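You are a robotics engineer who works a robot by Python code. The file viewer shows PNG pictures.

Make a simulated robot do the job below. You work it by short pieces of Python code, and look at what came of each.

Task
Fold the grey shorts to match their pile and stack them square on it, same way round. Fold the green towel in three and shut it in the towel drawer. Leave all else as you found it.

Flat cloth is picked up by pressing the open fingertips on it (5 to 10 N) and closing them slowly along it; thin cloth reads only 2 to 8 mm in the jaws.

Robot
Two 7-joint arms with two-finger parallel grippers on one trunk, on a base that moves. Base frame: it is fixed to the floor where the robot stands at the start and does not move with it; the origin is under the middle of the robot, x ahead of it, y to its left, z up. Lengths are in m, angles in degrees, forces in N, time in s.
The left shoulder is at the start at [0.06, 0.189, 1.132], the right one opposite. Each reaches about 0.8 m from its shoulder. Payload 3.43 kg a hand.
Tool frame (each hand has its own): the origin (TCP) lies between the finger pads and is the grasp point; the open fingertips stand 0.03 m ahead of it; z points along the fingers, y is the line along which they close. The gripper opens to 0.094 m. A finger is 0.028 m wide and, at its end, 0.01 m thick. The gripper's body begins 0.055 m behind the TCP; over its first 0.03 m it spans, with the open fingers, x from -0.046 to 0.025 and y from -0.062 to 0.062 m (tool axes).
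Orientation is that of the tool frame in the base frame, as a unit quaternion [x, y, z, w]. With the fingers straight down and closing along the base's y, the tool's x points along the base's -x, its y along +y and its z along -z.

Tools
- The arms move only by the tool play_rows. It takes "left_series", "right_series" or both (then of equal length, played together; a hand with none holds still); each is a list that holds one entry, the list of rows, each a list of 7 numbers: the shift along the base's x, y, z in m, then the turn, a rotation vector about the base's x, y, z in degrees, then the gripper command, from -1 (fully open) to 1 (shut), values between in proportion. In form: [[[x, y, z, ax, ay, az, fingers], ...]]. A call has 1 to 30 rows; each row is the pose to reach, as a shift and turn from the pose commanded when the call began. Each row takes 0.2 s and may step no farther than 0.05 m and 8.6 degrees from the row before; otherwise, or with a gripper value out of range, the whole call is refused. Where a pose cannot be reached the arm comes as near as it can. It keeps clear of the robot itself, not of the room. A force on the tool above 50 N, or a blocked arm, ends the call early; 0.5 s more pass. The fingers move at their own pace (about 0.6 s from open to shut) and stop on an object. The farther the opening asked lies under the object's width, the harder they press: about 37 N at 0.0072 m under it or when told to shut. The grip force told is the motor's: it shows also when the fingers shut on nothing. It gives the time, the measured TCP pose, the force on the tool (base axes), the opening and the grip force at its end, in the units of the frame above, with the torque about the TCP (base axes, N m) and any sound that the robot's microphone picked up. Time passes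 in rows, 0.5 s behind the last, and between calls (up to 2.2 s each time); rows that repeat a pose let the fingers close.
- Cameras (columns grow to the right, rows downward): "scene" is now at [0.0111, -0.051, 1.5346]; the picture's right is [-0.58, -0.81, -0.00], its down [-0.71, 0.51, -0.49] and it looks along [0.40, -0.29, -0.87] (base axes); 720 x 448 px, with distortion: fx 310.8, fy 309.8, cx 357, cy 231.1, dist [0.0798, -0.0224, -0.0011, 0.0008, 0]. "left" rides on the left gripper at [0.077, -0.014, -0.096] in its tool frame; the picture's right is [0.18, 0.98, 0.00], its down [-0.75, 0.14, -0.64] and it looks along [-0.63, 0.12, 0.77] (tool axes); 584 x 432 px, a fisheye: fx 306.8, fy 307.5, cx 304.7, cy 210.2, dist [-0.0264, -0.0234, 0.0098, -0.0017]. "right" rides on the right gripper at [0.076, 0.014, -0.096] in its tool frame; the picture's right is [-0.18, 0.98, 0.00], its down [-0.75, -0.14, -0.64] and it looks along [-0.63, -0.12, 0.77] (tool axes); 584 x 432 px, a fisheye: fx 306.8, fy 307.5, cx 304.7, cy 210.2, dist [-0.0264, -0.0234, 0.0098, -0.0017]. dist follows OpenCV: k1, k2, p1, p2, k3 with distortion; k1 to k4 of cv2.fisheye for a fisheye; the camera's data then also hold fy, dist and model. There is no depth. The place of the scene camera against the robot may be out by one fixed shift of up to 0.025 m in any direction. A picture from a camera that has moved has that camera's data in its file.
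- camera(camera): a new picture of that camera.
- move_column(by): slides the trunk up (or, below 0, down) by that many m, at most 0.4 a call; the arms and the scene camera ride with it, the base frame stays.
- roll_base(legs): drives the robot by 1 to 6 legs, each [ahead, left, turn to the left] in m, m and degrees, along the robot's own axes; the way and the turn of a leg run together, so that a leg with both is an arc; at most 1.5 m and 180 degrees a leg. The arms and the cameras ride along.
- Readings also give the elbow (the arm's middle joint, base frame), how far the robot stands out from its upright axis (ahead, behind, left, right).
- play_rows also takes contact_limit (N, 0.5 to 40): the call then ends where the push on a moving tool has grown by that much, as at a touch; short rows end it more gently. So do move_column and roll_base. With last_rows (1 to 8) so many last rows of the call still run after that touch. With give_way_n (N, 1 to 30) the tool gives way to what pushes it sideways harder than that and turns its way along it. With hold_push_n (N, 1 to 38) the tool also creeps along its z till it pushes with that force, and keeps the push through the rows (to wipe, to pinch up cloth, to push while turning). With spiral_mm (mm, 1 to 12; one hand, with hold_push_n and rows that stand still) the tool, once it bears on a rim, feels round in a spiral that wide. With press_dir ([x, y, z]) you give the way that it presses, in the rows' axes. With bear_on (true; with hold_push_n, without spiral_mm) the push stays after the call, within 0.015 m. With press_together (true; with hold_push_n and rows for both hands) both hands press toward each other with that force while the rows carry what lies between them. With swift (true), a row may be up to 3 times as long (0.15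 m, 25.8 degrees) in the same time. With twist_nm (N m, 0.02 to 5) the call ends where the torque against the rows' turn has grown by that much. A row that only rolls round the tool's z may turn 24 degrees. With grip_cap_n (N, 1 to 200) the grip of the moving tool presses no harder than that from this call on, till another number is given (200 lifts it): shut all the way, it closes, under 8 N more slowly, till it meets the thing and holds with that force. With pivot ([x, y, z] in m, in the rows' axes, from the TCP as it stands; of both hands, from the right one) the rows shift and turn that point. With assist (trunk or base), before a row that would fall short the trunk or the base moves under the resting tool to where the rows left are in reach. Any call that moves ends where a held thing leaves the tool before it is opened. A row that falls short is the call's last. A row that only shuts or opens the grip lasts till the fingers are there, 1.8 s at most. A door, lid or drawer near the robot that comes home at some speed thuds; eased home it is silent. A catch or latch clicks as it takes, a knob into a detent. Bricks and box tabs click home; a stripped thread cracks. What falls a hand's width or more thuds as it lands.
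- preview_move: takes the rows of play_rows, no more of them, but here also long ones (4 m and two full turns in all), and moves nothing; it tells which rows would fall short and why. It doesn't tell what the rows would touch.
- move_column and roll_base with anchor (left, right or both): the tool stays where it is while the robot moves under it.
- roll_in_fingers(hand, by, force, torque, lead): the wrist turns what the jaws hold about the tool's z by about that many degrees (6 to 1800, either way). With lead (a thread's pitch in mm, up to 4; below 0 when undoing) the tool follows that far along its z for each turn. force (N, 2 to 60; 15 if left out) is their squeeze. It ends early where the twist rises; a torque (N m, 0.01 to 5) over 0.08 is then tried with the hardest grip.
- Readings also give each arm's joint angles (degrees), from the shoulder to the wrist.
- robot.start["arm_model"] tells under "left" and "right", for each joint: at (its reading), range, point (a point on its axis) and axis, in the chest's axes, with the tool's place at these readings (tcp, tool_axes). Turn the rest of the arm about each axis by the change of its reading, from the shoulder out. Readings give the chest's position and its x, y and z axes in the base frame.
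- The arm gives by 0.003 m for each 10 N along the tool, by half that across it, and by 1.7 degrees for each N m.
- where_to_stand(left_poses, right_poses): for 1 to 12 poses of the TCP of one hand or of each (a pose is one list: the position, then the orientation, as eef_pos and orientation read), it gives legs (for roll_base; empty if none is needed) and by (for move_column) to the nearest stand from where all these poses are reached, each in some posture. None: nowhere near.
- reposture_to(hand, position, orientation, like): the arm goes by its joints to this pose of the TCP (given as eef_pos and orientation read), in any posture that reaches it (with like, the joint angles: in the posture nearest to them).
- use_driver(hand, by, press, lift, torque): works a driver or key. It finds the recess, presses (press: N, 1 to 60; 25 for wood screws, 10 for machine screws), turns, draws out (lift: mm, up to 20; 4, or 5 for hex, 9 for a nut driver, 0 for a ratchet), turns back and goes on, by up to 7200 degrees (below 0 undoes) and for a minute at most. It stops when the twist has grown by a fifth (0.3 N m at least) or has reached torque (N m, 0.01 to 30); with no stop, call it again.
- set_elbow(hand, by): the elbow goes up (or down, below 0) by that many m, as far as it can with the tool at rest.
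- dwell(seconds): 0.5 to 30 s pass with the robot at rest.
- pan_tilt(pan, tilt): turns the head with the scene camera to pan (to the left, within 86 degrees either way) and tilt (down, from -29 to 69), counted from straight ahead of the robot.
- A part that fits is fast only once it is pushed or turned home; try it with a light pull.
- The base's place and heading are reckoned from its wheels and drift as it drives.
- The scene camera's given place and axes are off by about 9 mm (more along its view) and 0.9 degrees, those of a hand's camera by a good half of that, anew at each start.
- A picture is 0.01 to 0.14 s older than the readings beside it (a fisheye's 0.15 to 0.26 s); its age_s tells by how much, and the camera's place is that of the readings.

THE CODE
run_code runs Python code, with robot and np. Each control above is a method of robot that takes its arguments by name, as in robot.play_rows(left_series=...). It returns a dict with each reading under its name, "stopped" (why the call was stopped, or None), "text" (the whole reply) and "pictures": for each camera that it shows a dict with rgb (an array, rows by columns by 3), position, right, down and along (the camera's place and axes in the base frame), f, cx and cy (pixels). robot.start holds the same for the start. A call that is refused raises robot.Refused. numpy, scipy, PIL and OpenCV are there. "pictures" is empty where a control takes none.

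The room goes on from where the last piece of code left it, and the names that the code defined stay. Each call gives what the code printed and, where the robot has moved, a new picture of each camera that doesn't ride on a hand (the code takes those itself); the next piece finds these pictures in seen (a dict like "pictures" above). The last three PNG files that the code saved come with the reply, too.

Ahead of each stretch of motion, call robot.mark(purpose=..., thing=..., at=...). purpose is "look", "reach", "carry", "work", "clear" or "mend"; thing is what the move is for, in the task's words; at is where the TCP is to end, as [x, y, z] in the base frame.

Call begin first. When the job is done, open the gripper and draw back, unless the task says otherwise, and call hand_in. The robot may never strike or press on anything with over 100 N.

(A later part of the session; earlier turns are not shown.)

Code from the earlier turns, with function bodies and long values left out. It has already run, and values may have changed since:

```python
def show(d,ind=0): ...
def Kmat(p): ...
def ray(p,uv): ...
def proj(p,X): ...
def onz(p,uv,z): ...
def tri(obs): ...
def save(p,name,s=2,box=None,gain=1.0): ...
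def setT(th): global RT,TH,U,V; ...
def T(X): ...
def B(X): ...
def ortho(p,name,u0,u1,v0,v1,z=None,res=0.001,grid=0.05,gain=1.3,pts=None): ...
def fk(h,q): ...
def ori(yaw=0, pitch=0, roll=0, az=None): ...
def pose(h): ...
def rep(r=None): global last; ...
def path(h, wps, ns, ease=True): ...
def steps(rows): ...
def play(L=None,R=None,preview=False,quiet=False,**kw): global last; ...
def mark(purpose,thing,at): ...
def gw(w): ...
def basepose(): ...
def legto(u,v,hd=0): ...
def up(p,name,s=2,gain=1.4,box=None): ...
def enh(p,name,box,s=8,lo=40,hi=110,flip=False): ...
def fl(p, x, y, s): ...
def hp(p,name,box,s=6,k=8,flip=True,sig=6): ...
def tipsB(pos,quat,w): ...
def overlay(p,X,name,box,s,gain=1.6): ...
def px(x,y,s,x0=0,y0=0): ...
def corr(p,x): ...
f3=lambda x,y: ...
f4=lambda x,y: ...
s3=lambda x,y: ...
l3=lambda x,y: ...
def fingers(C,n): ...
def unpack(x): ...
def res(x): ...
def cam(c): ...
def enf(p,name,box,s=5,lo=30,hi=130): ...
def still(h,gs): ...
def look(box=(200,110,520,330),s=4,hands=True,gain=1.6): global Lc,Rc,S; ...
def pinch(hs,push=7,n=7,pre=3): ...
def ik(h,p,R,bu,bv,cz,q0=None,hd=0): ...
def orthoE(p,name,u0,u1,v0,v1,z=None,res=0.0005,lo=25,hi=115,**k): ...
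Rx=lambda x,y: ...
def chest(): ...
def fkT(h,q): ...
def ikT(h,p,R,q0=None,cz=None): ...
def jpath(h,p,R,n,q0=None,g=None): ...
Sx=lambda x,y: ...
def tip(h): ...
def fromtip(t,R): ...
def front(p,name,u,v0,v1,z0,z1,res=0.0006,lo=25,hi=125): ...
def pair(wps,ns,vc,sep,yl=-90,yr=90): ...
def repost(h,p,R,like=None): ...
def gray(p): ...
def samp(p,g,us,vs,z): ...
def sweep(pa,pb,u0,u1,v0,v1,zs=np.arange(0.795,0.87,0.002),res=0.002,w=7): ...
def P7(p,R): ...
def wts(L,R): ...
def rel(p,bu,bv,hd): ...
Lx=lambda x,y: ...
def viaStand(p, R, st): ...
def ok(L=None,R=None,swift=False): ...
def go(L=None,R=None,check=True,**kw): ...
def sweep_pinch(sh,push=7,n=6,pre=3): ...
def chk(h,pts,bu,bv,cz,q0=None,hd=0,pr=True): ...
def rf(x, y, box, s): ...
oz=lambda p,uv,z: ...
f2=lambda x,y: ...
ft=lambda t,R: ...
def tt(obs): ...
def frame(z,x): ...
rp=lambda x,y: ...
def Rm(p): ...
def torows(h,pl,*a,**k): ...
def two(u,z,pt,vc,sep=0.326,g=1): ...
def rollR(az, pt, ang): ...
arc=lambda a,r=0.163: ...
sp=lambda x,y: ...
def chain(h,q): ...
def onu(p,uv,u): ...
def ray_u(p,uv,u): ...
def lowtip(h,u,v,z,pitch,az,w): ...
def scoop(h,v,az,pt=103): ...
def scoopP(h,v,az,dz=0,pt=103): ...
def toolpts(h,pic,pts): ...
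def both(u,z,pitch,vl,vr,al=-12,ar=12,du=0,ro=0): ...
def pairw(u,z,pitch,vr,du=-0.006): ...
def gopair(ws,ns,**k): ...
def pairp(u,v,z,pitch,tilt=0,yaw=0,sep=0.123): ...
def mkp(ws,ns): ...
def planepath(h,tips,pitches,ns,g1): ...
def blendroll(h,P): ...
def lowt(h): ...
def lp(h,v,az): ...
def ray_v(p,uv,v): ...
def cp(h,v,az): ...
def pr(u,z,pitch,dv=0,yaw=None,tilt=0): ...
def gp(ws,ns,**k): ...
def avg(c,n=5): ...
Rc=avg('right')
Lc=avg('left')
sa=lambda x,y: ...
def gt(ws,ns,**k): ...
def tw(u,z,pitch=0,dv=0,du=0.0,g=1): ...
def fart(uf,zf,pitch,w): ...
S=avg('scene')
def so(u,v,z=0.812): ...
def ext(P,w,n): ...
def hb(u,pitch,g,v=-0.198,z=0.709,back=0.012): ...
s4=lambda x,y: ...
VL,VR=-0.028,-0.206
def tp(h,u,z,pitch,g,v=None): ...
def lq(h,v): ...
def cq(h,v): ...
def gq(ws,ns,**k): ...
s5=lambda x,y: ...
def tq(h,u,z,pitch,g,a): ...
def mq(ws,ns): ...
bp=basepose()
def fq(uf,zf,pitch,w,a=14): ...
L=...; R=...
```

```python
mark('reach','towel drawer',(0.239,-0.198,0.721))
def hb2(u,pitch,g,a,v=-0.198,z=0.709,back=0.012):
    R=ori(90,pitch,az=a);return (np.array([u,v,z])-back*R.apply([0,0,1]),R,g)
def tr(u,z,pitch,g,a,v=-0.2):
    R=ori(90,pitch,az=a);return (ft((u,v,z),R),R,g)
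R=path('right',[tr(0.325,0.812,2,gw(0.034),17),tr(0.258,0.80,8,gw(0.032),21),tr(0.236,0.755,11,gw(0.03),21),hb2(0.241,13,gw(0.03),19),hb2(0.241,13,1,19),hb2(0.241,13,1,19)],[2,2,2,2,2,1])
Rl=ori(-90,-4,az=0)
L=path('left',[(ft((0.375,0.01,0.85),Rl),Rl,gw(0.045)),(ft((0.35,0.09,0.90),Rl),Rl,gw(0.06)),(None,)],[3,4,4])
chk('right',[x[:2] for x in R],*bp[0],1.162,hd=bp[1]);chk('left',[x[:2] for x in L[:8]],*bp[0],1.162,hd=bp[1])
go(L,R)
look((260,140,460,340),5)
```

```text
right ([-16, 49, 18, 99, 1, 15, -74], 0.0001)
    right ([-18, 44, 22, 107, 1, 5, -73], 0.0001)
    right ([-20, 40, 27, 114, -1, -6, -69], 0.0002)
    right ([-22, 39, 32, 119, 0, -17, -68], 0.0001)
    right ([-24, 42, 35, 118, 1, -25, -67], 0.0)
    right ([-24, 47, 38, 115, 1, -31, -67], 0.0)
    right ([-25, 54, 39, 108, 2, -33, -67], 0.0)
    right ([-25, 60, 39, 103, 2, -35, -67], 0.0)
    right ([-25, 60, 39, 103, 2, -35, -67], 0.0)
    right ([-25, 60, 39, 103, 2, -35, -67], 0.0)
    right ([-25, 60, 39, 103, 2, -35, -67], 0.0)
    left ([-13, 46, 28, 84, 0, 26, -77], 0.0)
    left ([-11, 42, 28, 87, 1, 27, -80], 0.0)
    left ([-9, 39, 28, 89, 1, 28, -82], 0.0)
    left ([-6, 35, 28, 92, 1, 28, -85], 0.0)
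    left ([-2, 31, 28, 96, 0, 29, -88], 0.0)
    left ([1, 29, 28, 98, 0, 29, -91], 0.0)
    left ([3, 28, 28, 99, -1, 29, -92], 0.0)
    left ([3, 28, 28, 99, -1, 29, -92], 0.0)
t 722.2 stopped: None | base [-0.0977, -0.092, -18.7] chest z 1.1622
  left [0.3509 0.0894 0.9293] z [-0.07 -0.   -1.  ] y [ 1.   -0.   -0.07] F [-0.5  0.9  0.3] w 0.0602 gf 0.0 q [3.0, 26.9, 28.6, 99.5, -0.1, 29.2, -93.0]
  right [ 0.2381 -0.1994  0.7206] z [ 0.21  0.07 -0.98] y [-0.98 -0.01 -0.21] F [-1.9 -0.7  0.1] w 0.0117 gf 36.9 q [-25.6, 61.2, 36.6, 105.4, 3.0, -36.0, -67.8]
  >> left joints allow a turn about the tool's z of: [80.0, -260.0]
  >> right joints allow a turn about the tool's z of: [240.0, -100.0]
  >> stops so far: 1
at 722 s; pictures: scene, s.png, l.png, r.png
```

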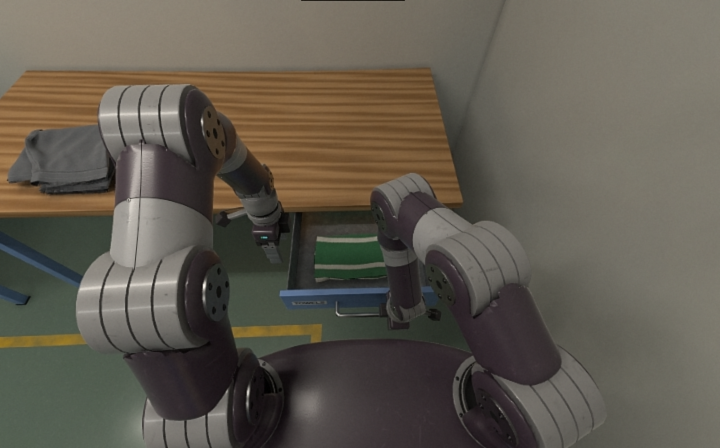

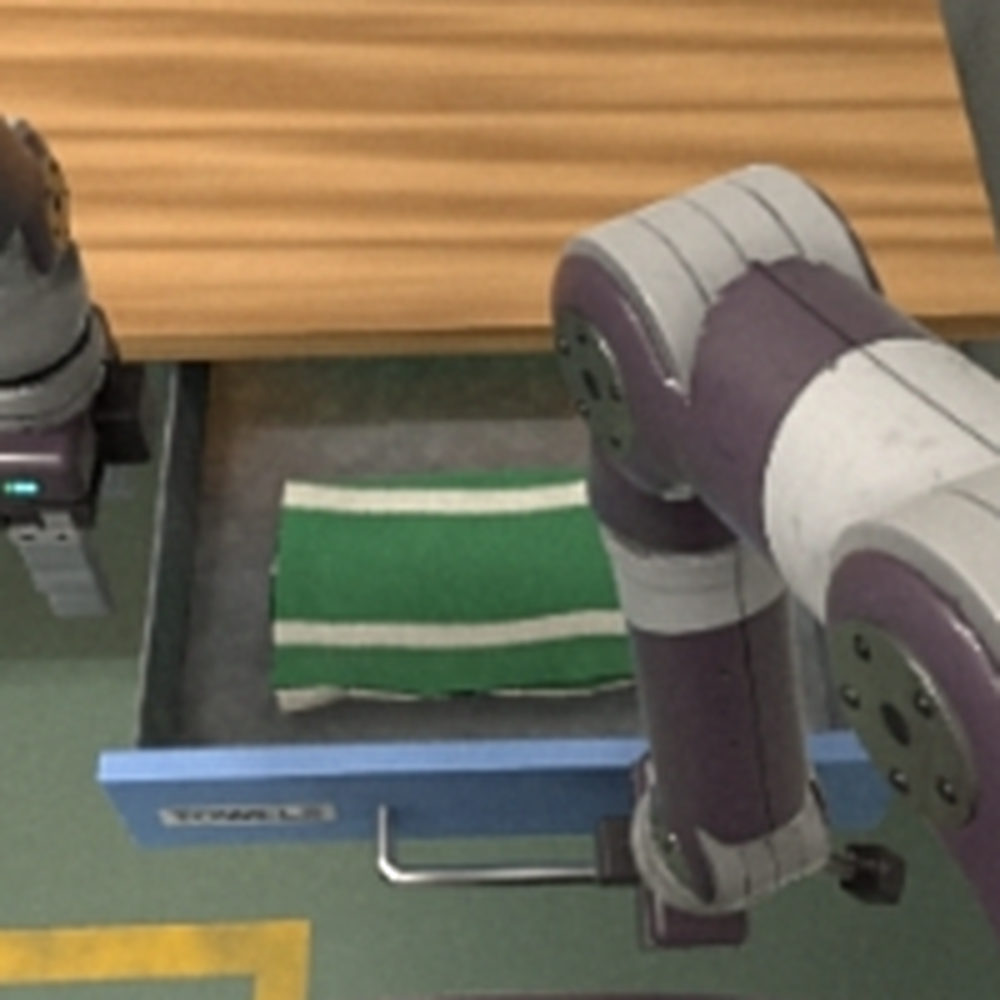

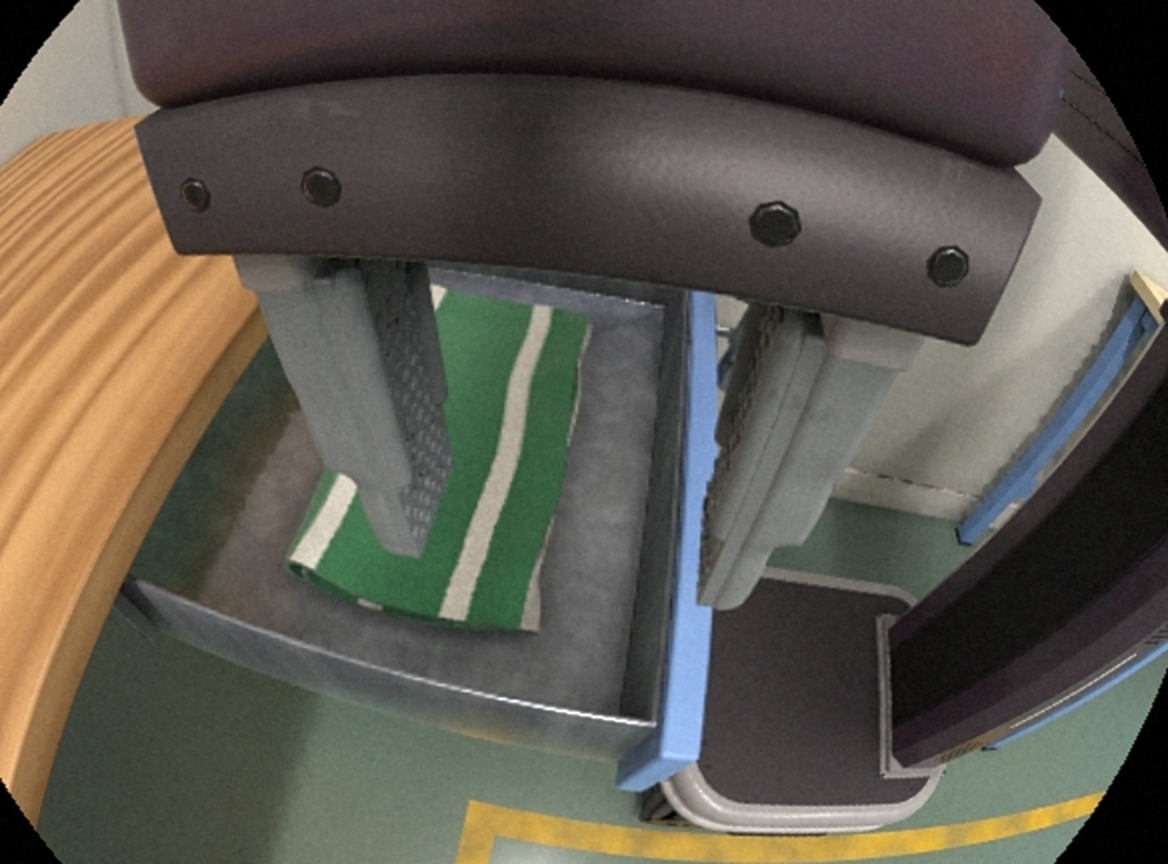

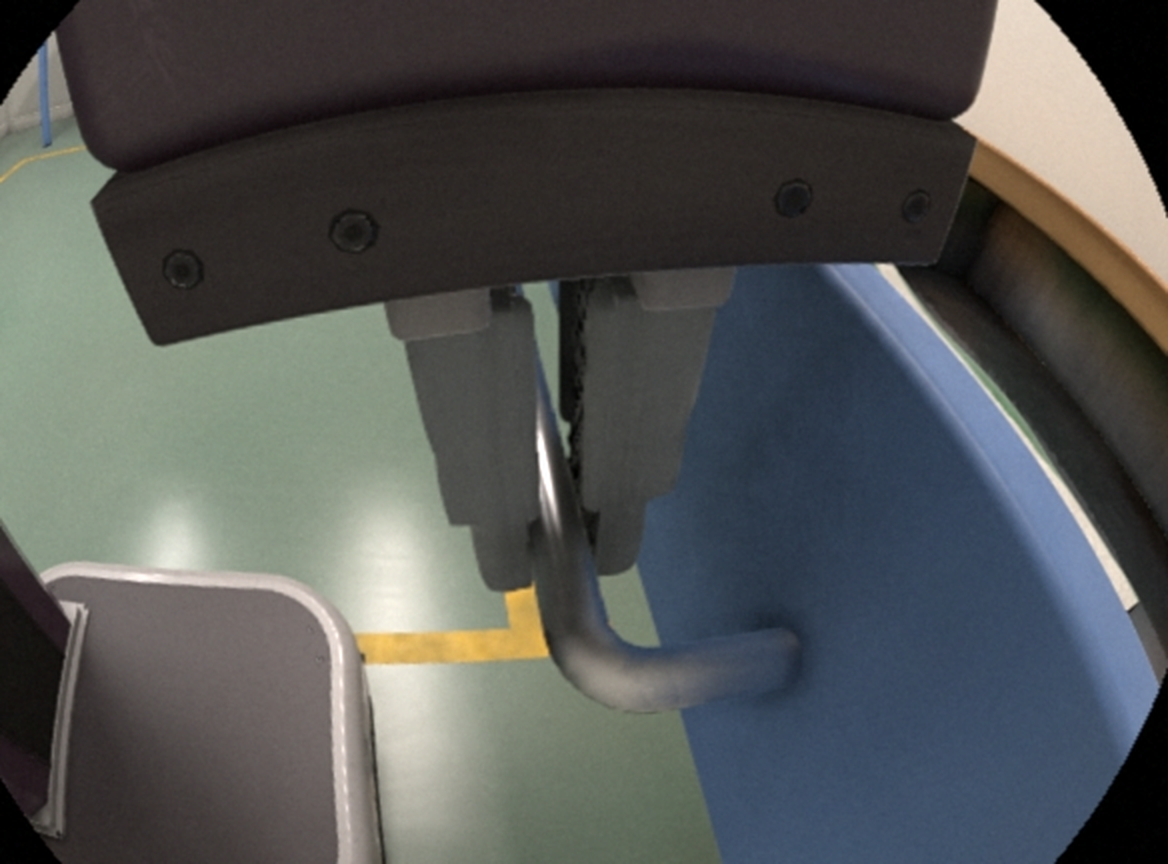

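```python
mark('work','towel drawer',(0.517,-0.198,0.717))
R=path('right',[hb2(0.258,15,1,16),hb2(0.35,28,1,6),hb2(0.46,43,1,1),hb2(0.508,50,1,0)],[2,4,5,4])
go(None,R,give_way_n=12)
R=path('right',[hb2(0.534,50,1,0)],[4])
go(None,R,contact_limit=10)
look((260,140,460,340),5)
```

```text
t 725.7 stopped: None | base [-0.0977, -0.092, -18.7] chest z 1.1621
  left [0.351  0.0897 0.9293] z [-0.07 -0.   -1.  ] y [ 1.   -0.   -0.07] F [-0.4  0.8  0.4] w 0.0602 gf 0.1 q [3.0, 26.9, 28.6, 99.5, -0.1, 29.2, -93.0]
  right [ 0.498  -0.1975  0.7165] z [ 0.77  0.   -0.64] y [-0.64 -0.01 -0.77] F [-2.9  0.6  0.7] w 0.0117 gf 37.0 q [-17.5, 80.3, 24.1, 70.6, 18.4, -45.3, -91.9]
  >> right joints allow a turn about the tool's z of: [270.0, -80.0]
  >> stops so far: 1
t 727.5 stopped: stopped in row 4 (right hand): the force on the tool changed by as much as was asked; the commanded pose now lies on the row's line, as far along as the tool got | base [-0.0976, -0.092, -18.7] chest z 1.1621
  left [0.3504 0.0902 0.9297] z [-0.07 -0.   -1.  ] y [ 1.   -0.   -0.07] F [-0.4  0.8  0.5] w 0.0602 gf 0.1 q [3.1, 26.8, 28.6, 99.6, -0.1, 29.1, -93.1]
  right [ 0.5172 -0.1975  0.7166] z [ 0.77  0.   -0.64] y [-0.64 -0.   -0.77] F [-2.6  2.5  0. ] w 0.0117 gf 37.4 q [-16.7, 82.3, 21.8, 67.2, 19.1, -42.0, -93.7]
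  >> right joints allow a turn about the tool's z of: [270.0, -80.0]
  >> heard: thud
  >> stops so far: 1
  >> stopped in row 4 (right hand): the force on the tool changed by as much as was asked; the commanded pose now lies on the row's line, as far along as the tool got
at 728 s; pictures: scene, s.png, l.png, r.png
```

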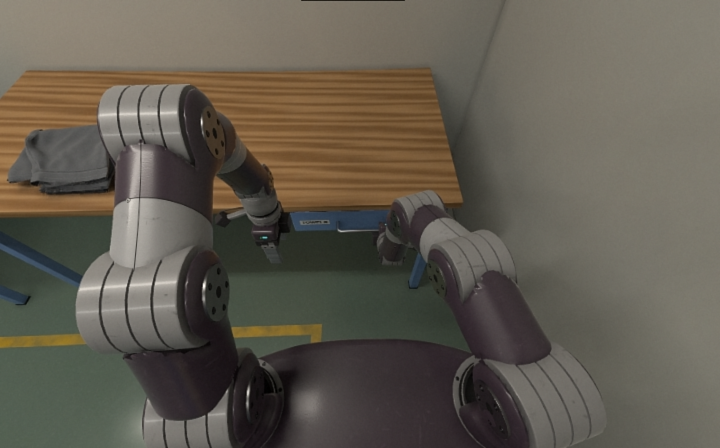

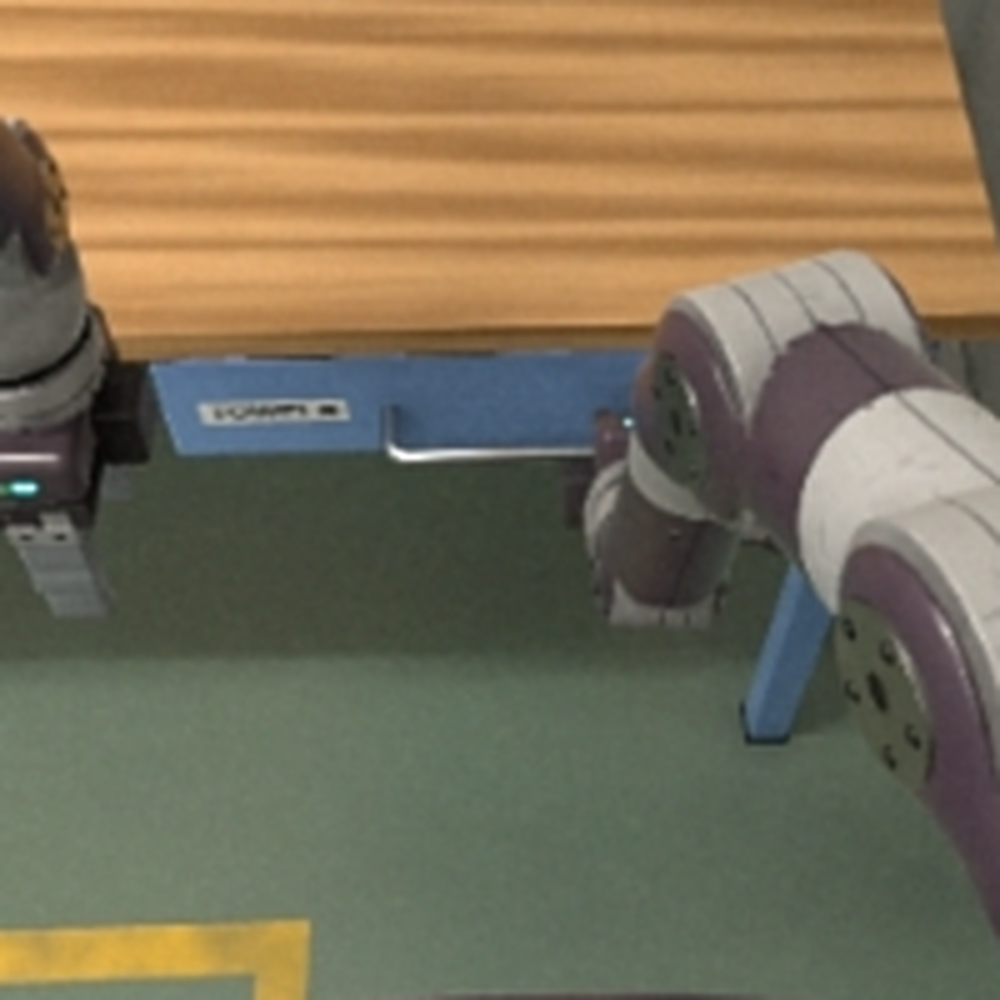

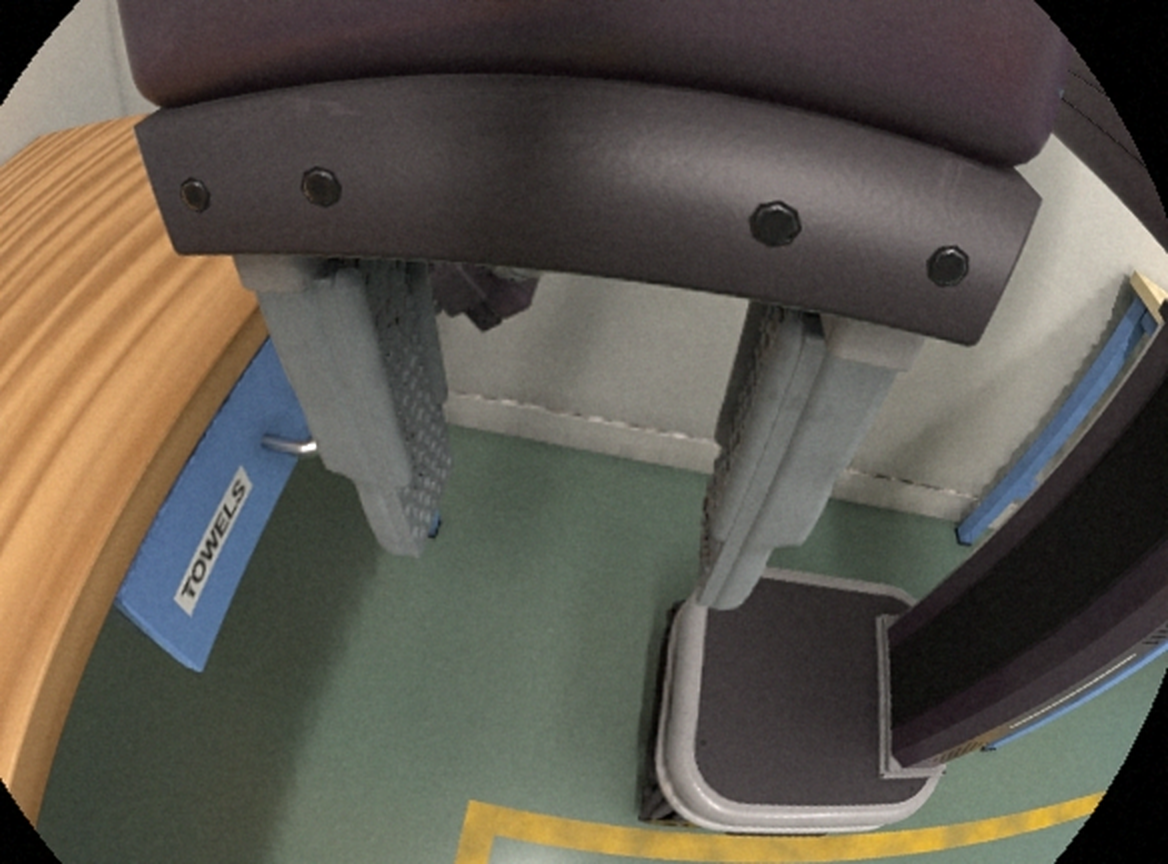

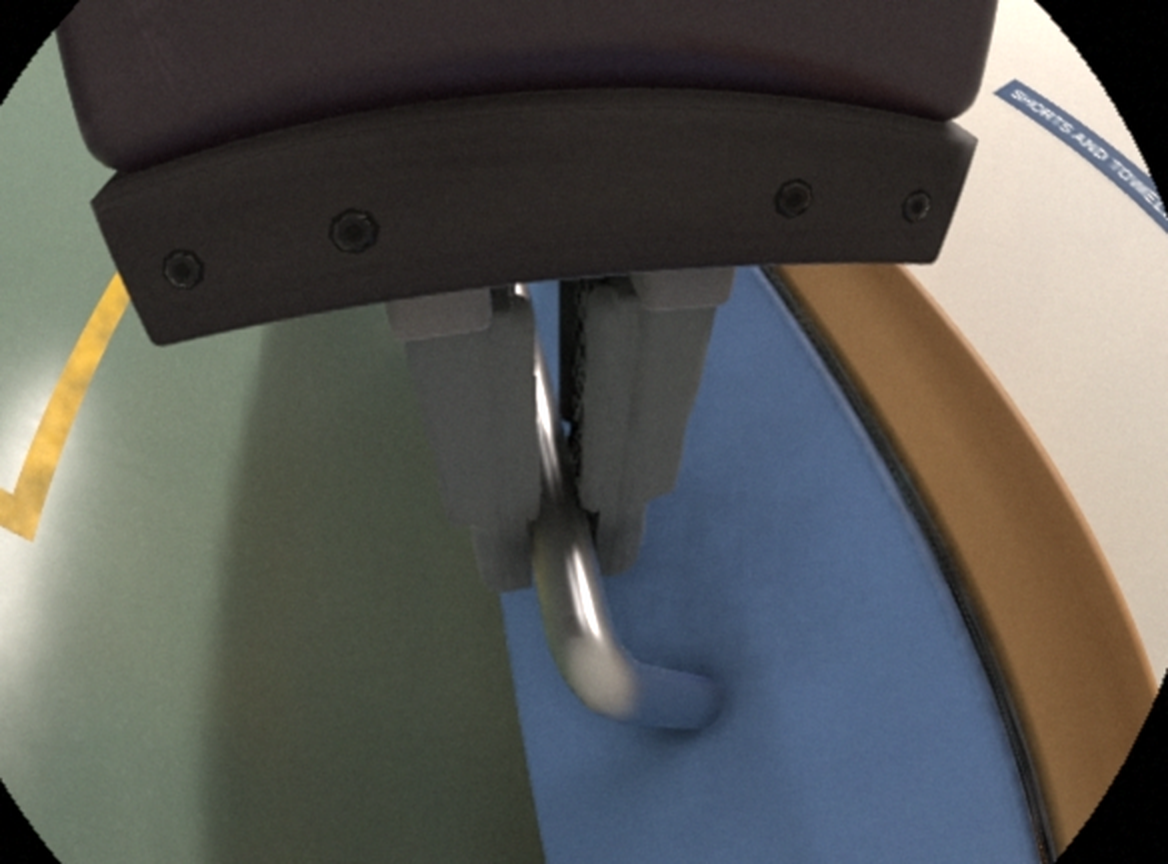

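```python
mark('clear','towel drawer',(0.38,-0.27,0.85))
R=path('right',[hb2(0.526,50,gw(0.032),0,back=0.014),hb2(0.526,50,gw(0.036),0,back=0.06),tr(0.40,0.83,45,gw(0.06),5,v=-0.27)],[2,2,5])
go(None,R)
look((0,60,520,330),2)
S=avg('scene');enh(S,'a.png',(0,110,150,205),7,20,140)
up(Rc,'r.png',2,1.5)
print([oz(S,q,0.709) for q in [(341,230.5),(370,230)]])
```

```text
t 730.2 stopped: None | base [-0.0977, -0.092, -18.7] chest z 1.1622
  left [0.351  0.0894 0.9297] z [-0.07 -0.   -1.  ] y [ 1.   -0.   -0.07] F [-0.5  1.   0.5] w 0.0602 gf 0.1 q [3.1, 26.9, 28.6, 99.5, -0.1, 29.2, -93.1]
  right [ 0.379  -0.2729  0.8513] z [ 0.71  0.06 -0.7 ] y [-0.71  0.04 -0.71] F [0.9 0.5 0.3] w 0.0597 gf 0.1 q [-5.3, 42.4, 39.7, 112.0, 0.2, -59.5, -84.0]
  >> right joints allow a turn about the tool's z of: [250.0, -80.0]
  >> stops so far: 1
[[0.524, -0.054, 0.709], [0.524, -0.152, 0.709]]
at 730 s; pictures: scene, l.png, a.png, r.png
```

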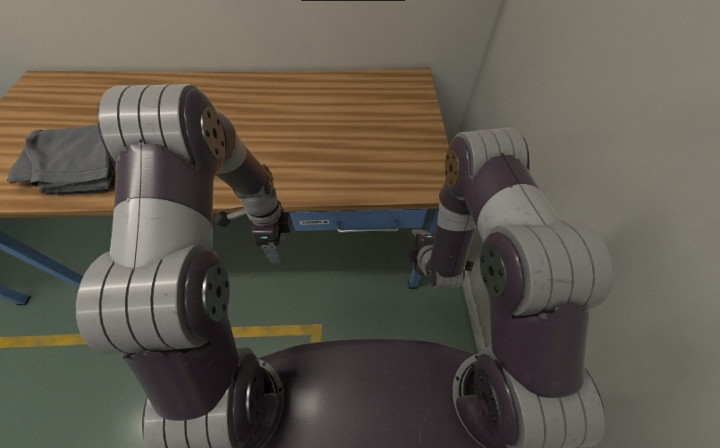

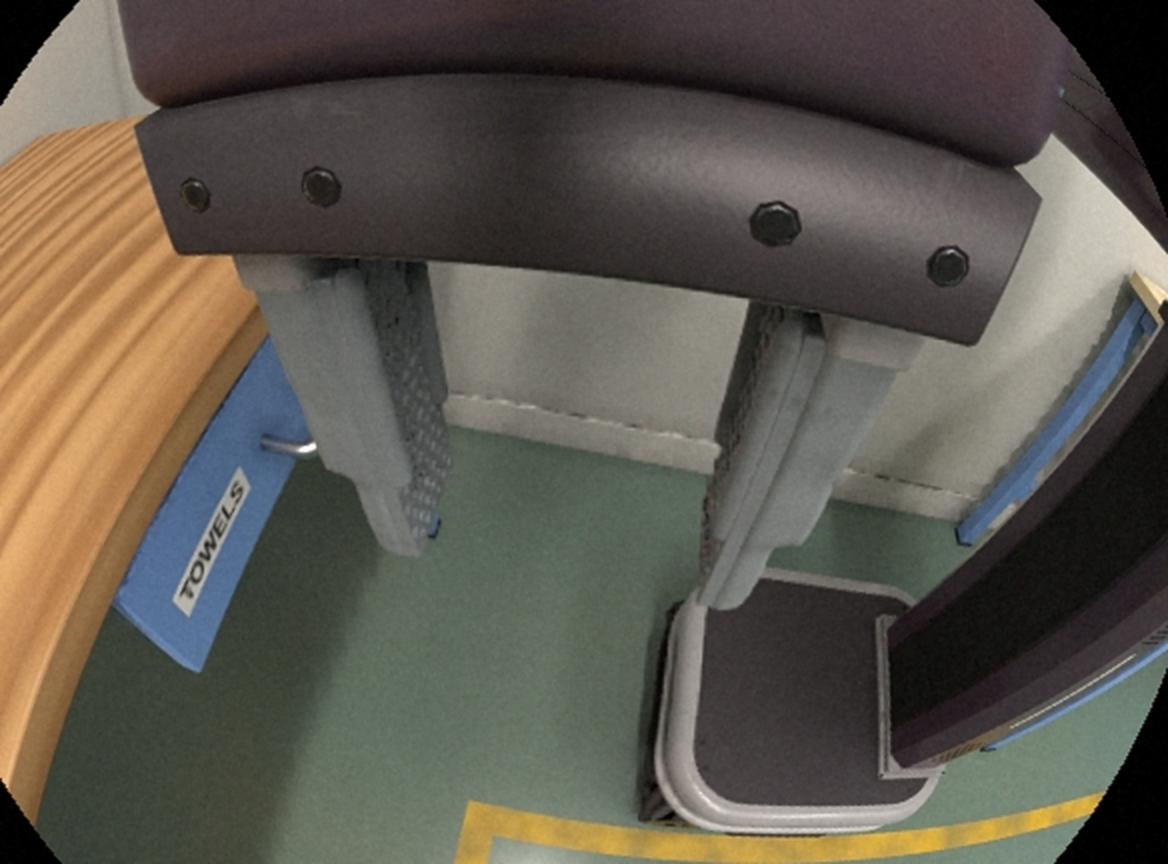

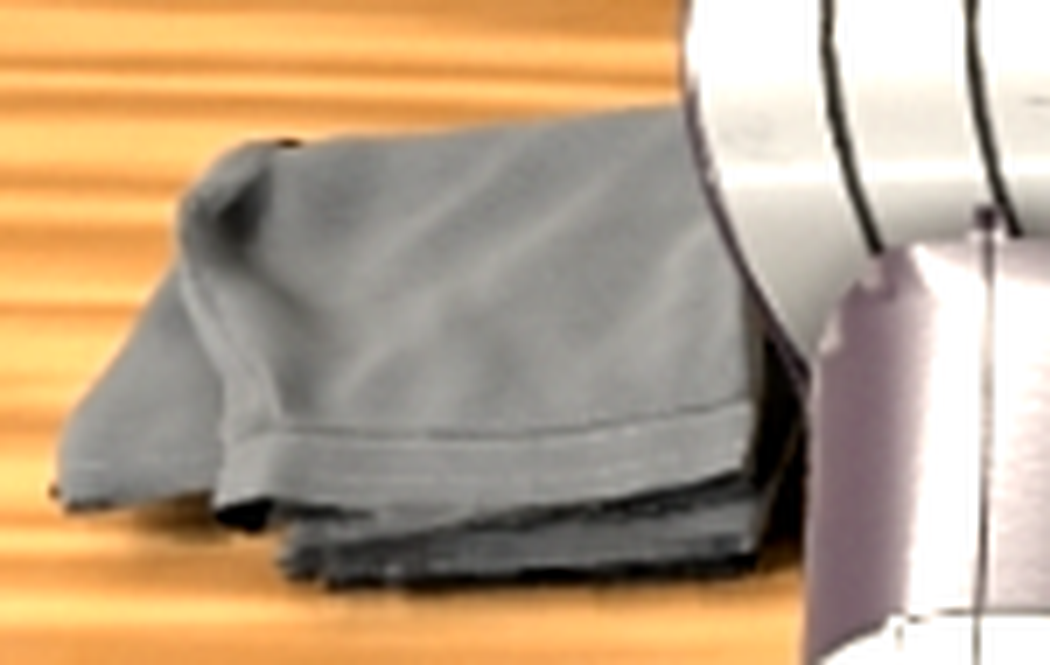

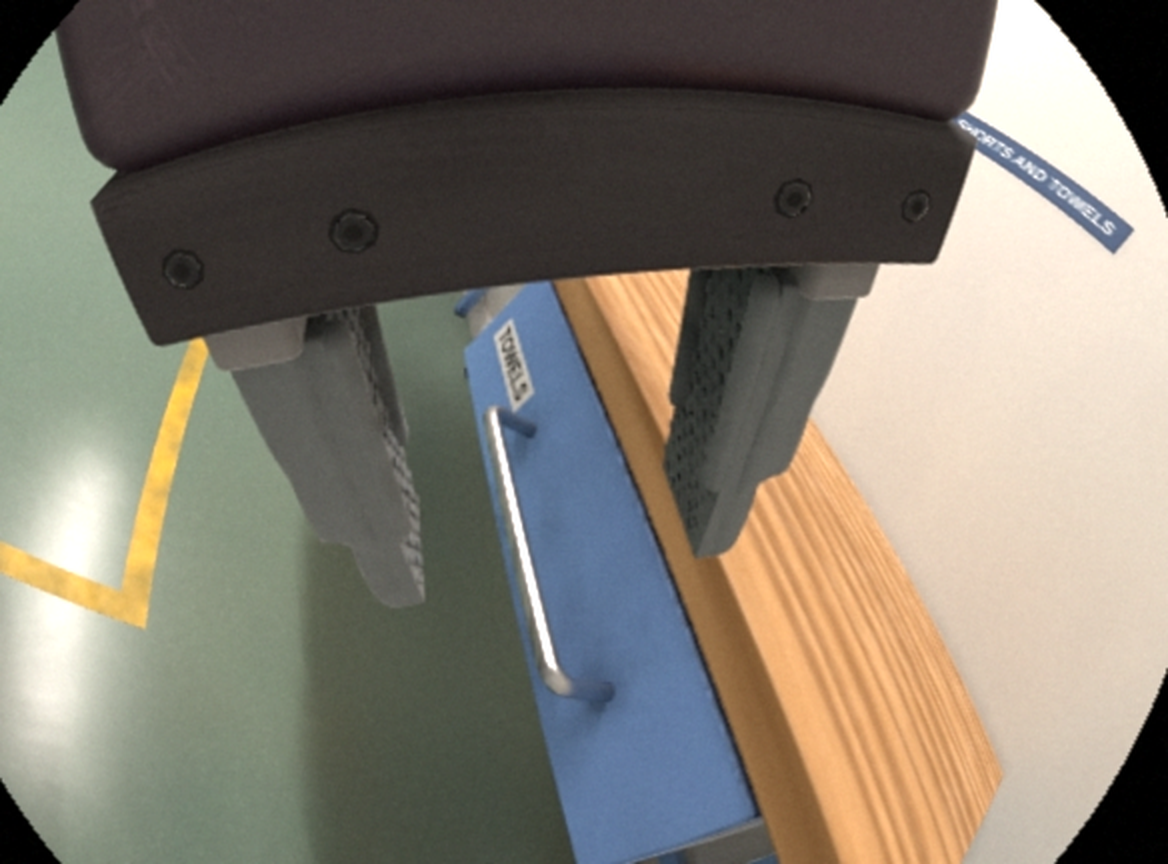

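```python
s7=lambda x,y:(x/7,110+y/7)
print('ours waist L',oz(S,s7(217,505),0.855),'pile waist L',oz(S,s7(280,555),0.826))
print('ours waist R',oz(S,s7(742,470),0.851),'pile waist R',oz(S,s7(753,540),0.83))
print('ours hem L',oz(S,s7(62,503),0.834),'fold L',oz(S,s7(215,165),0.865))
print(robot.camera(camera='scene')['pictures']['scene']['age_s'] if False else '')
```

```text
ours waist L [0.624, 0.86, 0.855] pile waist L [0.621, 0.857, 0.826]
ours waist R [0.645, 0.659, 0.851] pile waist R [0.623, 0.66, 0.83]
ours hem L [0.645, 0.952, 0.834] fold L [0.826, 0.954, 0.865]
at 730 s; pictures: none, as the robot has not moved
```

Request:
hand_in()

```text
Handed in.
```

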